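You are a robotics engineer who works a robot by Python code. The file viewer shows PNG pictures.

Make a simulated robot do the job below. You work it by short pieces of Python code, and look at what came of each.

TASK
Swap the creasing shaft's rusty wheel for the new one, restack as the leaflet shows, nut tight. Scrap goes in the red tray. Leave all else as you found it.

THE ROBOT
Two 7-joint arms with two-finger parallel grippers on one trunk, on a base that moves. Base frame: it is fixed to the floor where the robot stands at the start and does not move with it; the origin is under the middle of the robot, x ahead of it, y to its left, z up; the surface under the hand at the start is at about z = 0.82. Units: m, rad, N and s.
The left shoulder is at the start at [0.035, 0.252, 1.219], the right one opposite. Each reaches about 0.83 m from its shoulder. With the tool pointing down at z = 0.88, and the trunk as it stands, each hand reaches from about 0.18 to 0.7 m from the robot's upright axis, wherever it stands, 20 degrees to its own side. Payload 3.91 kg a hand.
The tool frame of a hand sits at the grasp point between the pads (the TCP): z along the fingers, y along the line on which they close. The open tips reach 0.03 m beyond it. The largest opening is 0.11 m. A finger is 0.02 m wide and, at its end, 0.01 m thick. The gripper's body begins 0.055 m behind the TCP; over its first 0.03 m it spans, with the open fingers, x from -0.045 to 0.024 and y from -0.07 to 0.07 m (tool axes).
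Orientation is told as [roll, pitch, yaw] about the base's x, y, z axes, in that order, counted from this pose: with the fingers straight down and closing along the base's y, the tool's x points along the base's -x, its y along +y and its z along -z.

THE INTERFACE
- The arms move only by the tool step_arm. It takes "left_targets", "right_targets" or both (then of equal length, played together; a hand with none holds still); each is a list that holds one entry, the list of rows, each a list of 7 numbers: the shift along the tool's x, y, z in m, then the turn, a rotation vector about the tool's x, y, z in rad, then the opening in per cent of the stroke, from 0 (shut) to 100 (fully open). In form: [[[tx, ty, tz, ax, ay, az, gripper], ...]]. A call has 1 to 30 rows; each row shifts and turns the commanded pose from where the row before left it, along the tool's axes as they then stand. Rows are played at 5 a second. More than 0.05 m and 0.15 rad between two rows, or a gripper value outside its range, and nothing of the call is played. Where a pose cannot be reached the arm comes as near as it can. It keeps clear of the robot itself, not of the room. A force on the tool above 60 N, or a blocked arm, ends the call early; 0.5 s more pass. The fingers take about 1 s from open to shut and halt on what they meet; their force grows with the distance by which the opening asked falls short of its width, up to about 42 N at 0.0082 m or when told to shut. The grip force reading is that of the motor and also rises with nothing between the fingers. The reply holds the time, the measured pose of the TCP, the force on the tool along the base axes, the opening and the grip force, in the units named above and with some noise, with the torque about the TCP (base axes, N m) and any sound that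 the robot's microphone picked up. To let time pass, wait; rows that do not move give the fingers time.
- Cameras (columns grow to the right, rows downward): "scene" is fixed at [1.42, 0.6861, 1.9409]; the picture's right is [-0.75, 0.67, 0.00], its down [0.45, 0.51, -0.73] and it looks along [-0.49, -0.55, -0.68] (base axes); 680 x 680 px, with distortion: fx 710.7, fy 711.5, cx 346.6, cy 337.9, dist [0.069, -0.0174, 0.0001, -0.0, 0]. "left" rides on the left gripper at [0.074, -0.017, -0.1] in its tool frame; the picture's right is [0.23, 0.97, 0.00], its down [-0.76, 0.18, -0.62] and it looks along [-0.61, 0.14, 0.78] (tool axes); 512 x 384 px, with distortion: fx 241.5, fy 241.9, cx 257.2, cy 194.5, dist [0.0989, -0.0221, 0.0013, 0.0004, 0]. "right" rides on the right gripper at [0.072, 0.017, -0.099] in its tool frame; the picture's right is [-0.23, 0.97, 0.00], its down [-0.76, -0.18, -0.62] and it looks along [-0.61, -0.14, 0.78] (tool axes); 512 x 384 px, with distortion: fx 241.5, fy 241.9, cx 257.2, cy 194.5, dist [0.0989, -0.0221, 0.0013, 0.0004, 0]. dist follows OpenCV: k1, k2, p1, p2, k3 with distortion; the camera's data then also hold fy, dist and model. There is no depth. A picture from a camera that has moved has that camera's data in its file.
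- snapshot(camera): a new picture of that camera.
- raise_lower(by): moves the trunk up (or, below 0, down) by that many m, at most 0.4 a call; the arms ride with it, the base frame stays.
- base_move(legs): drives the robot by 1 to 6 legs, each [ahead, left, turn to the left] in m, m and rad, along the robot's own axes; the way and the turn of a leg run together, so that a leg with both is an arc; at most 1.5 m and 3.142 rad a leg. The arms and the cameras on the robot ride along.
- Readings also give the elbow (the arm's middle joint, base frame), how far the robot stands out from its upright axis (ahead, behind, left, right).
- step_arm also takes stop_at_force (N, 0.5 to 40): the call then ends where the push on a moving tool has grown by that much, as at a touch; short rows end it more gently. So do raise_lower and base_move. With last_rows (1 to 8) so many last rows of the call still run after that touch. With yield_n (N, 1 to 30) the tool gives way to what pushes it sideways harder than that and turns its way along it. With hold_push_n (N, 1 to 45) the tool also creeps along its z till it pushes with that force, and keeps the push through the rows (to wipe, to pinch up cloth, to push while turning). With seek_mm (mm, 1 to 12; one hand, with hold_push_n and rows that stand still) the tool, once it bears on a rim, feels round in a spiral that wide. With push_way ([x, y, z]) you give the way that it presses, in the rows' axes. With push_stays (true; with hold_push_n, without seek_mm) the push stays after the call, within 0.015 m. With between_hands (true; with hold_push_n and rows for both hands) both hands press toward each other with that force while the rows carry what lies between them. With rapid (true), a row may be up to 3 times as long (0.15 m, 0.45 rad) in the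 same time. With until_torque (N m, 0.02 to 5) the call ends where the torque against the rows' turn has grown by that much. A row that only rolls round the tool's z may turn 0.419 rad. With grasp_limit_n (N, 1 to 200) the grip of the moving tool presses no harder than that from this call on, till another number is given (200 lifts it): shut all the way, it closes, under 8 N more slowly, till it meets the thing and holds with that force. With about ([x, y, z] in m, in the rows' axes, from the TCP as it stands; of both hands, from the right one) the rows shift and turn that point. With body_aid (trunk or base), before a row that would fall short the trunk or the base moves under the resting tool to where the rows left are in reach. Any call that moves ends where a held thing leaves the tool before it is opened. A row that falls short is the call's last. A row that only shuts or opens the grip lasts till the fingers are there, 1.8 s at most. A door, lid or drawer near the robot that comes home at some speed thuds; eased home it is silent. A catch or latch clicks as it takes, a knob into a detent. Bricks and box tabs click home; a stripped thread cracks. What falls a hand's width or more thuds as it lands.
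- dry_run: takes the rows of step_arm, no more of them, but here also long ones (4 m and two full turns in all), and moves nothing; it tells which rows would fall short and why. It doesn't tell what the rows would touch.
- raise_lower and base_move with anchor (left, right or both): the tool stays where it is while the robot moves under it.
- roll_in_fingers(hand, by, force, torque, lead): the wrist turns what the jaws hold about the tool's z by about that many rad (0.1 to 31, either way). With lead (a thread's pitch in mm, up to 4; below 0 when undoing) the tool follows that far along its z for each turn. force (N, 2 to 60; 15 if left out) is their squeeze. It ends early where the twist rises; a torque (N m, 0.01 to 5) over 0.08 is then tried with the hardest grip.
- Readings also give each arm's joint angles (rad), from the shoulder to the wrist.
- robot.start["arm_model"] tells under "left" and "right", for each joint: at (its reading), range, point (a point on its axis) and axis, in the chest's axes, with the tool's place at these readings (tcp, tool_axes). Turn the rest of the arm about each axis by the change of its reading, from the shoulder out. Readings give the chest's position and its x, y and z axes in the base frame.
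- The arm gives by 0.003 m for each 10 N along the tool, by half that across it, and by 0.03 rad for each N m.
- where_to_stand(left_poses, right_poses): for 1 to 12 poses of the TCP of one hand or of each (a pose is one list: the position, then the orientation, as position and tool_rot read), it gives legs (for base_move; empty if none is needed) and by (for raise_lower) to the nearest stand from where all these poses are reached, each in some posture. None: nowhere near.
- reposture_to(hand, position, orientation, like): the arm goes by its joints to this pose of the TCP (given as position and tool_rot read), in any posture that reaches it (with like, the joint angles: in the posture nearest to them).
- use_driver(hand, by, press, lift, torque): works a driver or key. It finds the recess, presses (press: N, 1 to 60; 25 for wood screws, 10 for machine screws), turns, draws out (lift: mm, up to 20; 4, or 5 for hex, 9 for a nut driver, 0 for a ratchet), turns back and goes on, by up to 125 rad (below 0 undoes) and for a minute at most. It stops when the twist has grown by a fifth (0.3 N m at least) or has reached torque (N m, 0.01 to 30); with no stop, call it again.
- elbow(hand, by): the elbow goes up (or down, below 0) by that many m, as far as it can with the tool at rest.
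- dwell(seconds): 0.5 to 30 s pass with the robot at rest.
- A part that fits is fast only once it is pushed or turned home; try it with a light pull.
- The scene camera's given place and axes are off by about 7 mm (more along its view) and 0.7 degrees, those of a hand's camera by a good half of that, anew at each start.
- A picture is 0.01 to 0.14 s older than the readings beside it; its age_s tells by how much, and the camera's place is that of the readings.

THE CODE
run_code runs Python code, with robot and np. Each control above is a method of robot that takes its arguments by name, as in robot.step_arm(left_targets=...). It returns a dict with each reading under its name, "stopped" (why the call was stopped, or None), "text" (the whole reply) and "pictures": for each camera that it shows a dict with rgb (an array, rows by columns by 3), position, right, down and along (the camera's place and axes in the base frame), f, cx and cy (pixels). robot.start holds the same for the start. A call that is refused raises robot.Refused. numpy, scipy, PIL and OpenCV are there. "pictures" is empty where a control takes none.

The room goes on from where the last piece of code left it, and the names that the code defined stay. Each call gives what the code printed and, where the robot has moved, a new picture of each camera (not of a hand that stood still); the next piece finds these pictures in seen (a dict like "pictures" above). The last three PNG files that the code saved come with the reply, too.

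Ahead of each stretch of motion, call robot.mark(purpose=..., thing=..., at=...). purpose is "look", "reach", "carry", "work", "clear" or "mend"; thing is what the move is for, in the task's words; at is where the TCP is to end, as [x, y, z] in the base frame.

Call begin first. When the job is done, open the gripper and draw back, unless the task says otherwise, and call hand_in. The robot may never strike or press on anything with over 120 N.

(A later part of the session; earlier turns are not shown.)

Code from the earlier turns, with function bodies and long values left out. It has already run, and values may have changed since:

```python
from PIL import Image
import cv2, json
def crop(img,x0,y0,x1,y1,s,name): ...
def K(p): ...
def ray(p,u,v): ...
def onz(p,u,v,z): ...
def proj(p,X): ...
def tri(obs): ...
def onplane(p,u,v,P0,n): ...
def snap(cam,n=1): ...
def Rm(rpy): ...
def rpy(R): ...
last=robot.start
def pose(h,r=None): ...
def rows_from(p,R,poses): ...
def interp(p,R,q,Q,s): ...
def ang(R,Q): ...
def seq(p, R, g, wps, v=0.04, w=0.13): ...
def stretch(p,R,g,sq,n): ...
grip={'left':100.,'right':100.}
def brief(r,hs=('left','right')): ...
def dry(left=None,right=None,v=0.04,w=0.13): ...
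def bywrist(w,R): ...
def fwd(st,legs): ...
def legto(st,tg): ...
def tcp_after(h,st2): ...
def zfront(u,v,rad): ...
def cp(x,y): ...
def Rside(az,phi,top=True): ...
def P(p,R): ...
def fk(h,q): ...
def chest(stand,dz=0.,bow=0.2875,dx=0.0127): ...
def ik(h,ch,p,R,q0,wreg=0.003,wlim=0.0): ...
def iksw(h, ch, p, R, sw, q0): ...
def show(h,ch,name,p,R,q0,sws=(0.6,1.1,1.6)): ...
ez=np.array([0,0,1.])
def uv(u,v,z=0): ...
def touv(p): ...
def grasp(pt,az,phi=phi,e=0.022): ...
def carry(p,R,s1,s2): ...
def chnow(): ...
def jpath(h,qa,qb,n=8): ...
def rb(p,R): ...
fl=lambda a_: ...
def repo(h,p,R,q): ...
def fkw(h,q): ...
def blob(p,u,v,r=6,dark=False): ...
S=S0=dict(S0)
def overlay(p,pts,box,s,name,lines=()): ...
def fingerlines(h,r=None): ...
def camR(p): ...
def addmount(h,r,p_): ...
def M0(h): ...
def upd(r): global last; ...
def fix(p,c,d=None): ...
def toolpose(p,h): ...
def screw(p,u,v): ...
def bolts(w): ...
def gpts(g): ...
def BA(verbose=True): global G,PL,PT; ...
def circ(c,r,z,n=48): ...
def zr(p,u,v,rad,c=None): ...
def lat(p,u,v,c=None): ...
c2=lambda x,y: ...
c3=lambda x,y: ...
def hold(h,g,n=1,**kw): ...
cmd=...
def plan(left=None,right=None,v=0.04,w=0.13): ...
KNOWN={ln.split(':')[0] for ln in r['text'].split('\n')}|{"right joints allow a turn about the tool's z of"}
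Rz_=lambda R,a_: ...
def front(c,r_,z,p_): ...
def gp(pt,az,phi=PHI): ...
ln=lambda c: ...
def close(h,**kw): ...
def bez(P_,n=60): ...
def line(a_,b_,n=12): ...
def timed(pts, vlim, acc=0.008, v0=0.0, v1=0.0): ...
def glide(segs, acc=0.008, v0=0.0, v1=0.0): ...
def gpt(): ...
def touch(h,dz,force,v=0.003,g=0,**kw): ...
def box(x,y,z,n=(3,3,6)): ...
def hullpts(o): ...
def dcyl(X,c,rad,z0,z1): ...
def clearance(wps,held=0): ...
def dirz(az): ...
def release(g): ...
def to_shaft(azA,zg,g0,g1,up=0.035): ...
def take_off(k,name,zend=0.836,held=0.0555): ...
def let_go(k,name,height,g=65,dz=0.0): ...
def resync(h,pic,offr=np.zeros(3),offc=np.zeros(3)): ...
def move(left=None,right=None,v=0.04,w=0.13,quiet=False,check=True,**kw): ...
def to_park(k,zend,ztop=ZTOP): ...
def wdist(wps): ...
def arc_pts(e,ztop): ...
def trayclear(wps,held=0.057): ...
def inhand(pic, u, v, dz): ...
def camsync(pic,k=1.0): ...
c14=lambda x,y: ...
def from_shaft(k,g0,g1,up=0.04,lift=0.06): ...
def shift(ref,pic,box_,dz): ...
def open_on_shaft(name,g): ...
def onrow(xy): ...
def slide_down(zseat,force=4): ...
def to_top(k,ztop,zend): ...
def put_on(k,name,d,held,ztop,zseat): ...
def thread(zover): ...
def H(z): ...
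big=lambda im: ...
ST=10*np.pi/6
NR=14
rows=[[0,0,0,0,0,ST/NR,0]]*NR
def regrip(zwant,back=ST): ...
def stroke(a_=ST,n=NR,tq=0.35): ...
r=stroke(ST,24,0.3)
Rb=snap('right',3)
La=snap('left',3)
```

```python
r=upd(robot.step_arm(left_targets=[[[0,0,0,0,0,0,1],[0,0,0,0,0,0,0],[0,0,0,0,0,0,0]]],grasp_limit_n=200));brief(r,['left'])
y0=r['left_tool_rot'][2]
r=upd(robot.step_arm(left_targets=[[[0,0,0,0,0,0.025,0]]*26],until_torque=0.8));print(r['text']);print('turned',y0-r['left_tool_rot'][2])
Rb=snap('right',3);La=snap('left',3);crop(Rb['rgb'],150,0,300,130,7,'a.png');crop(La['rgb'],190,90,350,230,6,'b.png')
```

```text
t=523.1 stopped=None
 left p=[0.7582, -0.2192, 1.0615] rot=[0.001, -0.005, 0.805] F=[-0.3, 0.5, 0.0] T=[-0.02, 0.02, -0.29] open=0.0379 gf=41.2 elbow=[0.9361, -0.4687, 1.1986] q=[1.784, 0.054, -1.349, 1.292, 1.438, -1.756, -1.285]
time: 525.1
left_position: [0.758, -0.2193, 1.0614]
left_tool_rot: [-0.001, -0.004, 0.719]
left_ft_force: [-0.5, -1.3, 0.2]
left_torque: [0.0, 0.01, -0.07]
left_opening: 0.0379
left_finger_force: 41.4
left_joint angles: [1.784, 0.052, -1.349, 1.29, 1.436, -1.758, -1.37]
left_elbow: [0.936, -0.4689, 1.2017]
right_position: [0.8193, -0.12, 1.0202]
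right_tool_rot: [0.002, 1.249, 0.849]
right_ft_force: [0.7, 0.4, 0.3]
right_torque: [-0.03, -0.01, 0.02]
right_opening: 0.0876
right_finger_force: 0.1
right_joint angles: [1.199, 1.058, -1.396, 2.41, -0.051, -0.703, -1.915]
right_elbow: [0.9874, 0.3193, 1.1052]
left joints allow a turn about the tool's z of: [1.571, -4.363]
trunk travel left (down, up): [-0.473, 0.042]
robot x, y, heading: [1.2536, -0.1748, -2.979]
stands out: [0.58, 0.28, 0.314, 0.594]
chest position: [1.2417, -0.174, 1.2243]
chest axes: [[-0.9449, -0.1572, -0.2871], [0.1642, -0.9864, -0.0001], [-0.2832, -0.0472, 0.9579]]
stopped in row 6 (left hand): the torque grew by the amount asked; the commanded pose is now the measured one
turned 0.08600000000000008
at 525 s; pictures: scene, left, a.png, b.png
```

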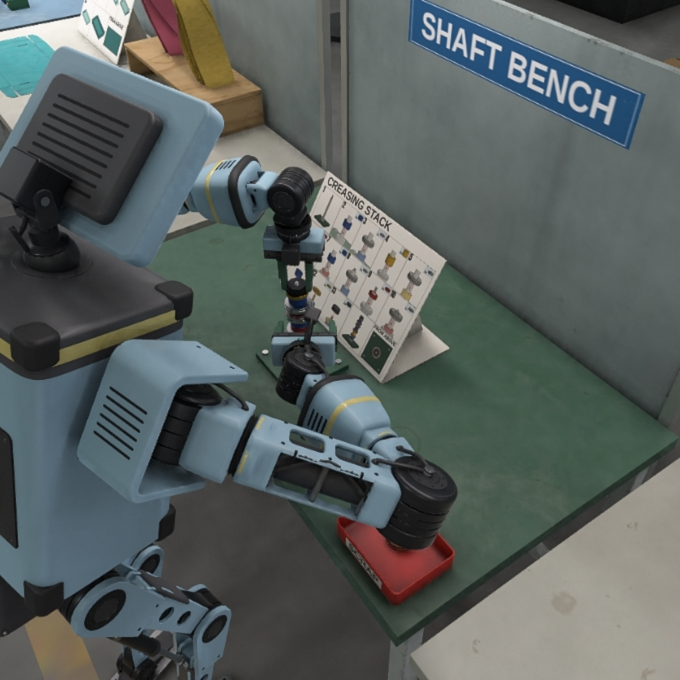

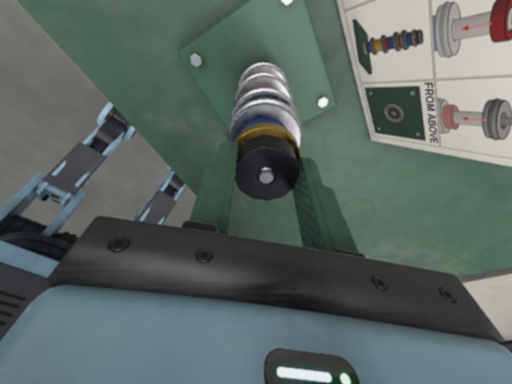

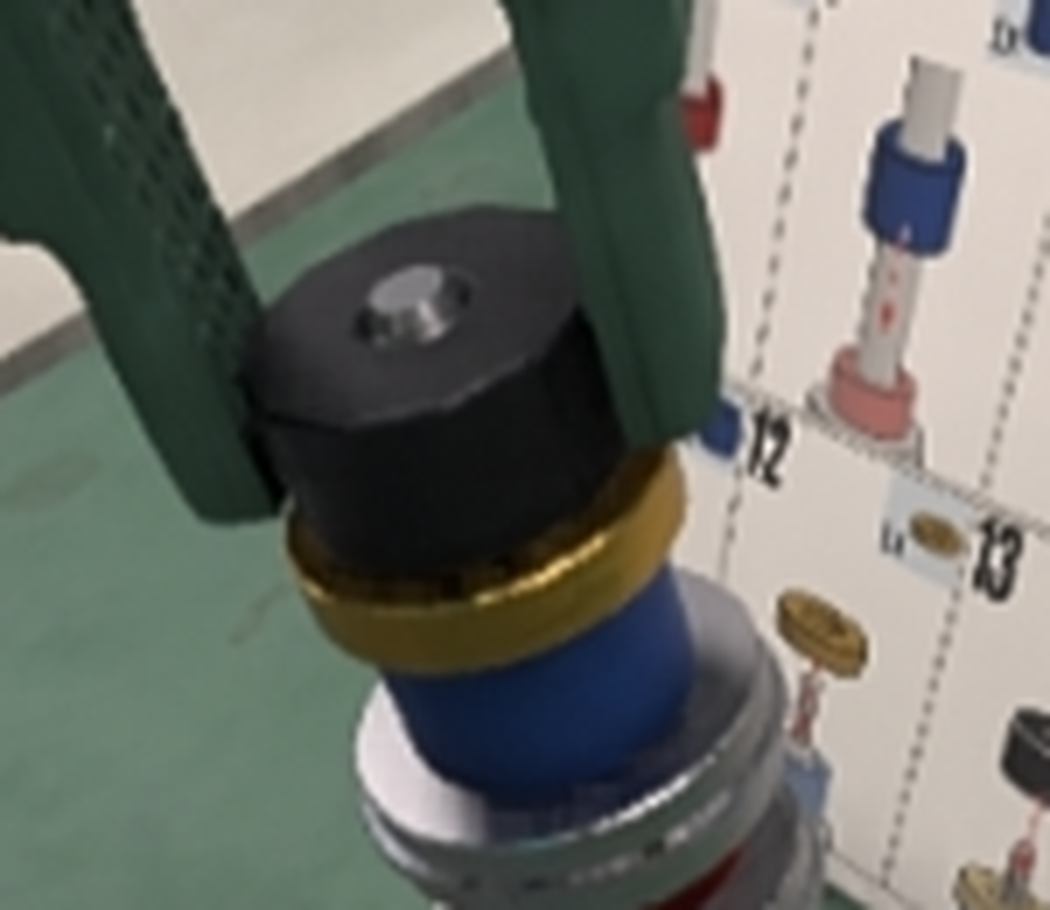

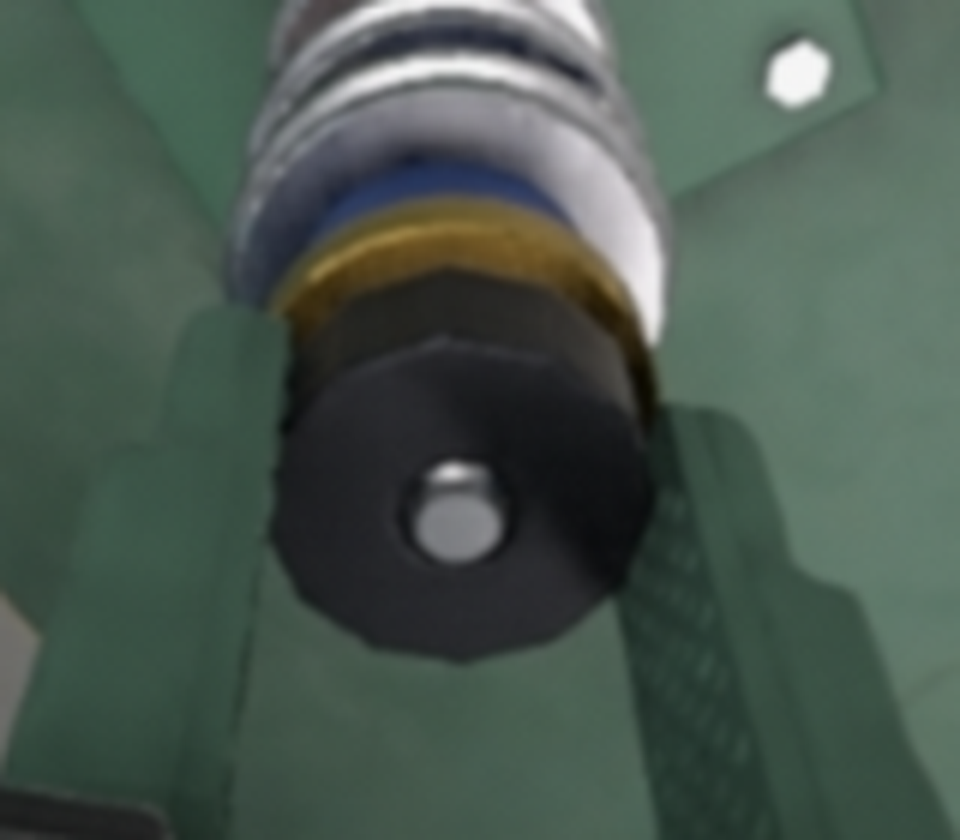

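```python
cmd['left']=pose('left');p,R=cmd['left'];grip['left']=50
wl=[(p,R,55),(p,R,60),(p+ez*0.045,R,75,0.02),(np.array([0.83,-0.35,1.17]),R,100,0.035)]
pr_,Rr_=cmd['right'];wr=[(pr_,Rr_,80)]*3+[(np.array([0.83,0.0,0.975]),Rm([0,1.2,0.85]),100,0.02)]
print(wdist(wr[-1:]))
robot.mark(purpose="clear",thing="the nut",at=[0.83,-0.35,1.17])
r=move(wl,wr)
Sf=snap('scene',6);Rf=snap('right',4)
Image.fromarray(np.hstack([cv2.resize(i['rgb'][262:400,250:355],None,fx=6,fy=6,interpolation=cv2.INTER_CUBIC) for i in (S0,Sf)])).save('a.png')
crop(Rf['rgb'],100,0,400,230,4,'b.png')
```

```text
[0.2989]
t=528.1 stopped=None
 left p=[0.8334, -0.3511, 1.17] rot=[-0.002, 0.0, 0.728] F=[0.7, -0.3, 0.3] T=[-0.02, -0.02, 0.04] open=0.1099 gf=0.1 elbow=[0.9937, -0.6049, 1.2959] q=[2.108, 0.501, -1.447, 1.737, 1.824, -1.77, -1.307]
 right p=[0.8293, -0.0005, 0.977] rot=[0.005, 1.199, 0.85] F=[0.6, -0.2, 0.1] T=[0.02, -0.01, -0.01] open=0.1098 gf=0.1 elbow=[1.0776, 0.3838, 1.161] q=[0.953, 1.438, -1.295, 2.377, -0.398, -0.319, -1.613]
  meas-cmd mm [ 3.4 -1.1  0. ] mrad [-3.  2.  9.] meanF None
  meas-cmd mm [-0.7 -0.5  2. ] mrad [ 2.  1. -5.] meanF None
at 528 s; pictures: scene, right, left, a.png, b.png
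```

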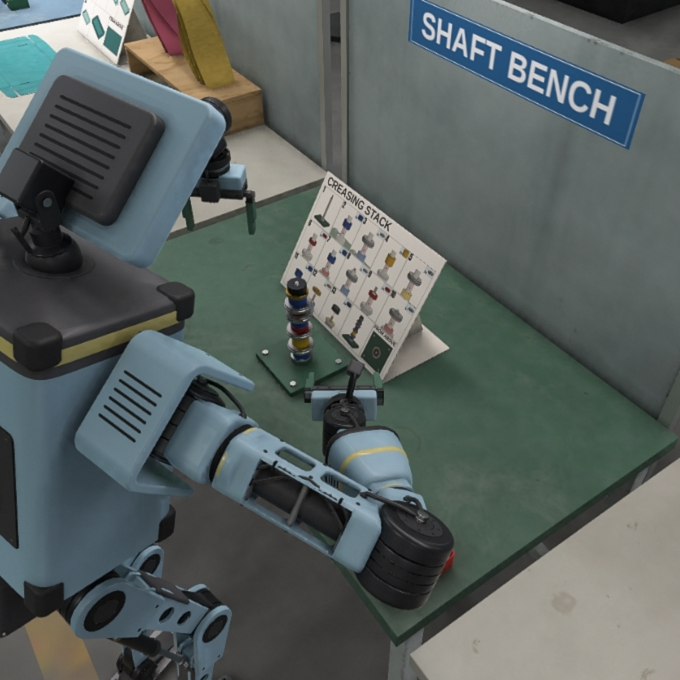

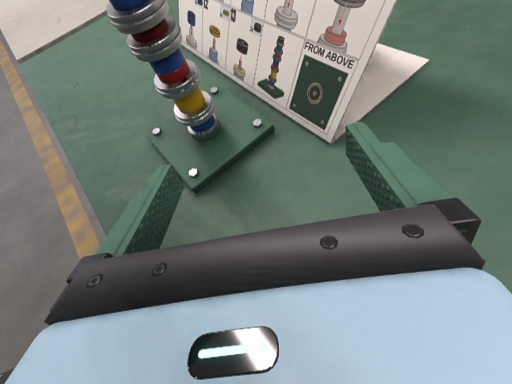

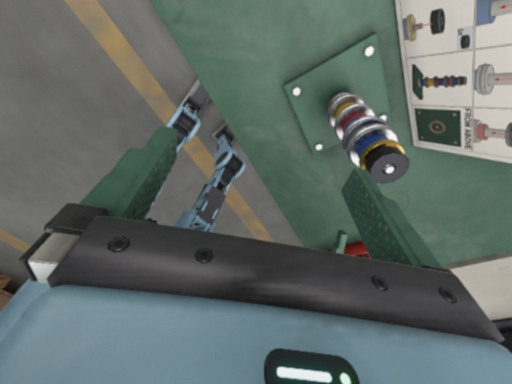

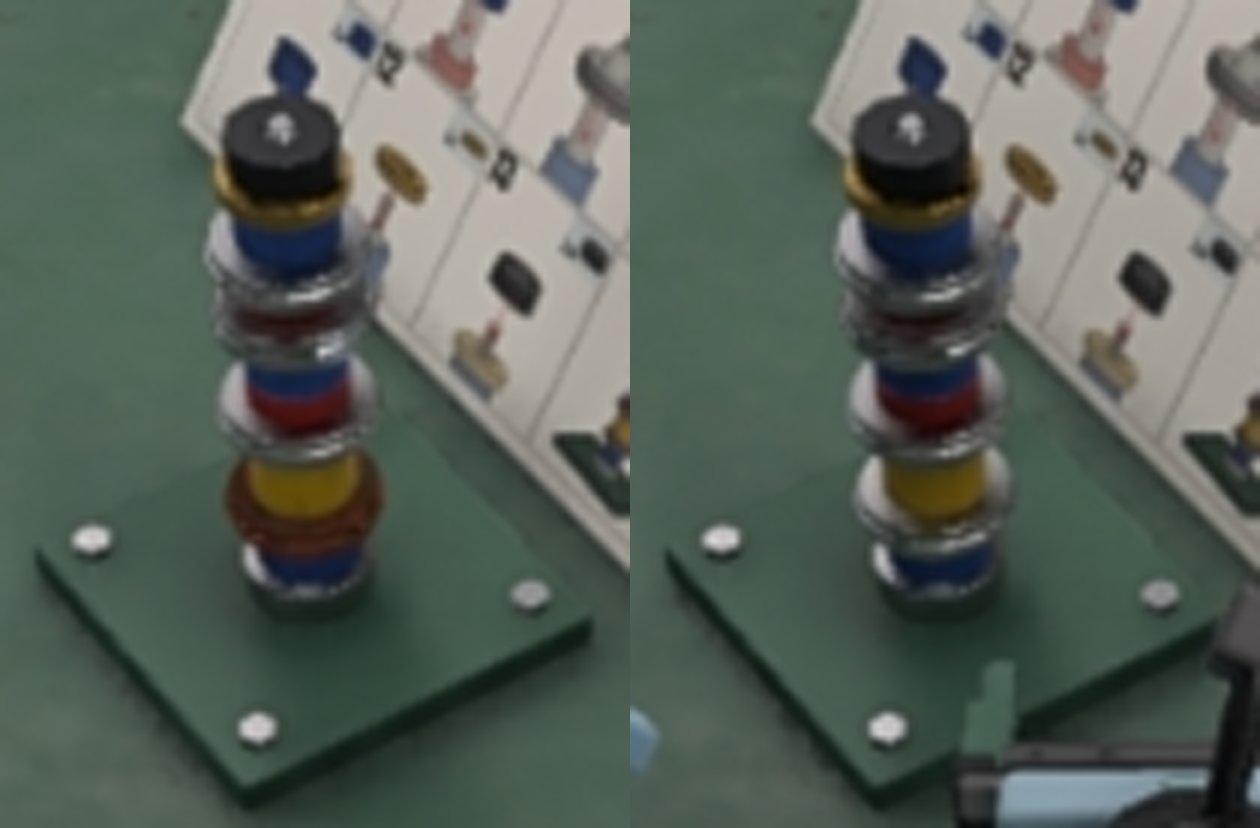

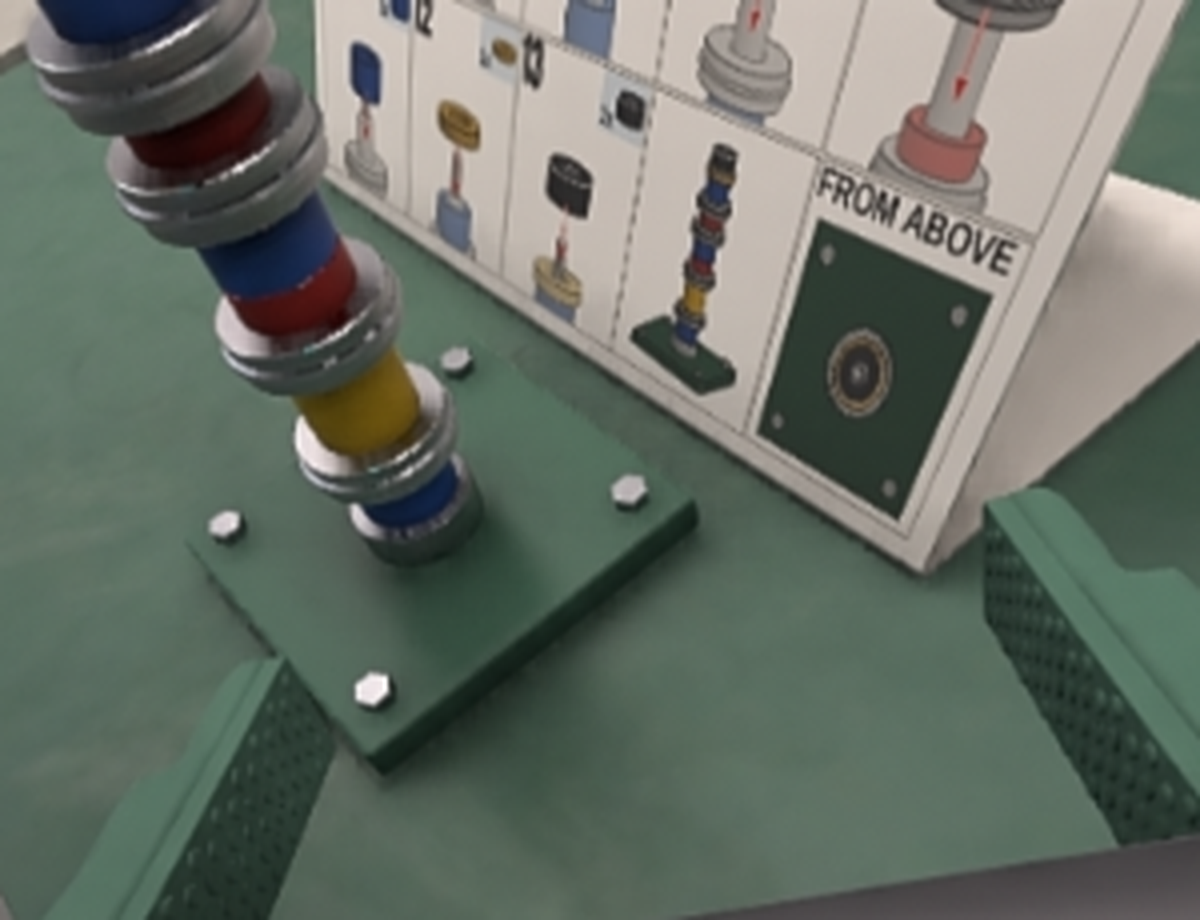

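```python
from PIL import Image
r = robot.snapshot(camera="scene")
p = r["pictures"]["scene"]
im = Image.fromarray(np.asarray(p["rgb"]).astype(np.uint8))
im.resize((1360,1360), Image.LANCZOS).save("final_scene.png")
print(r["text"][:1500])
```

```text
taken
at 528 s; pictures: final_scene.png
```

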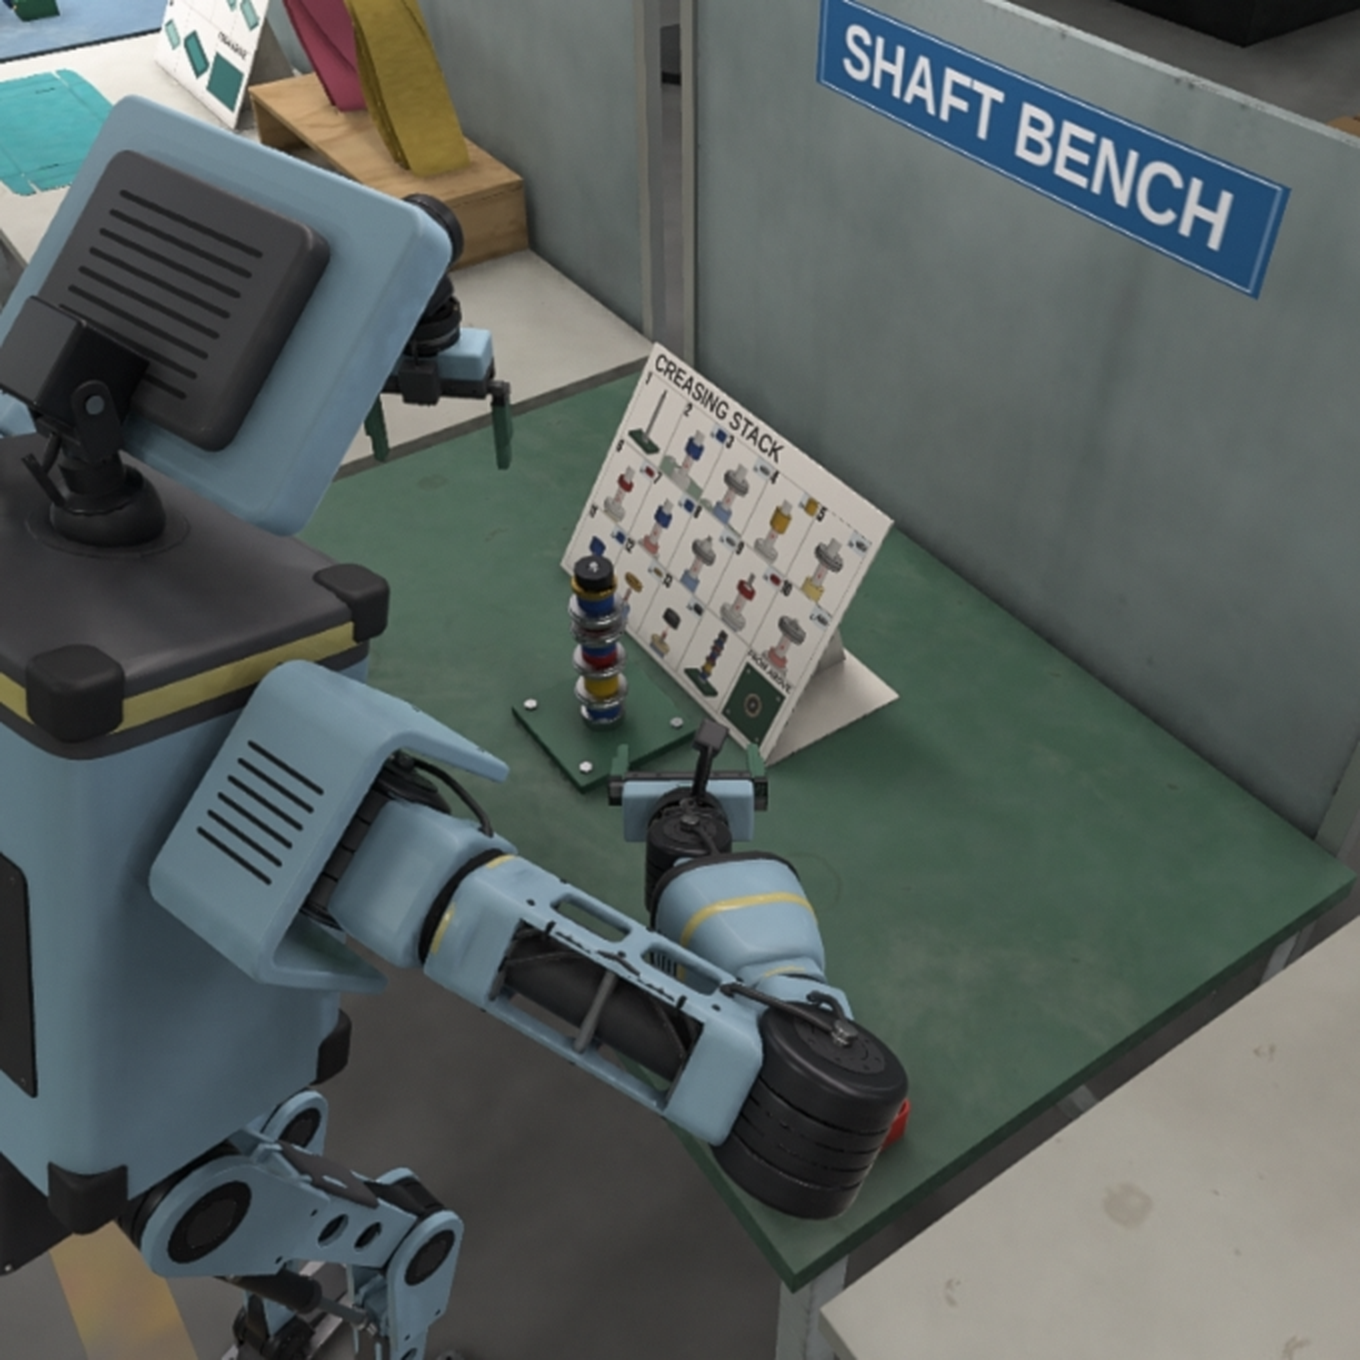

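Request:
hand_in()

```text
Handed in.
```

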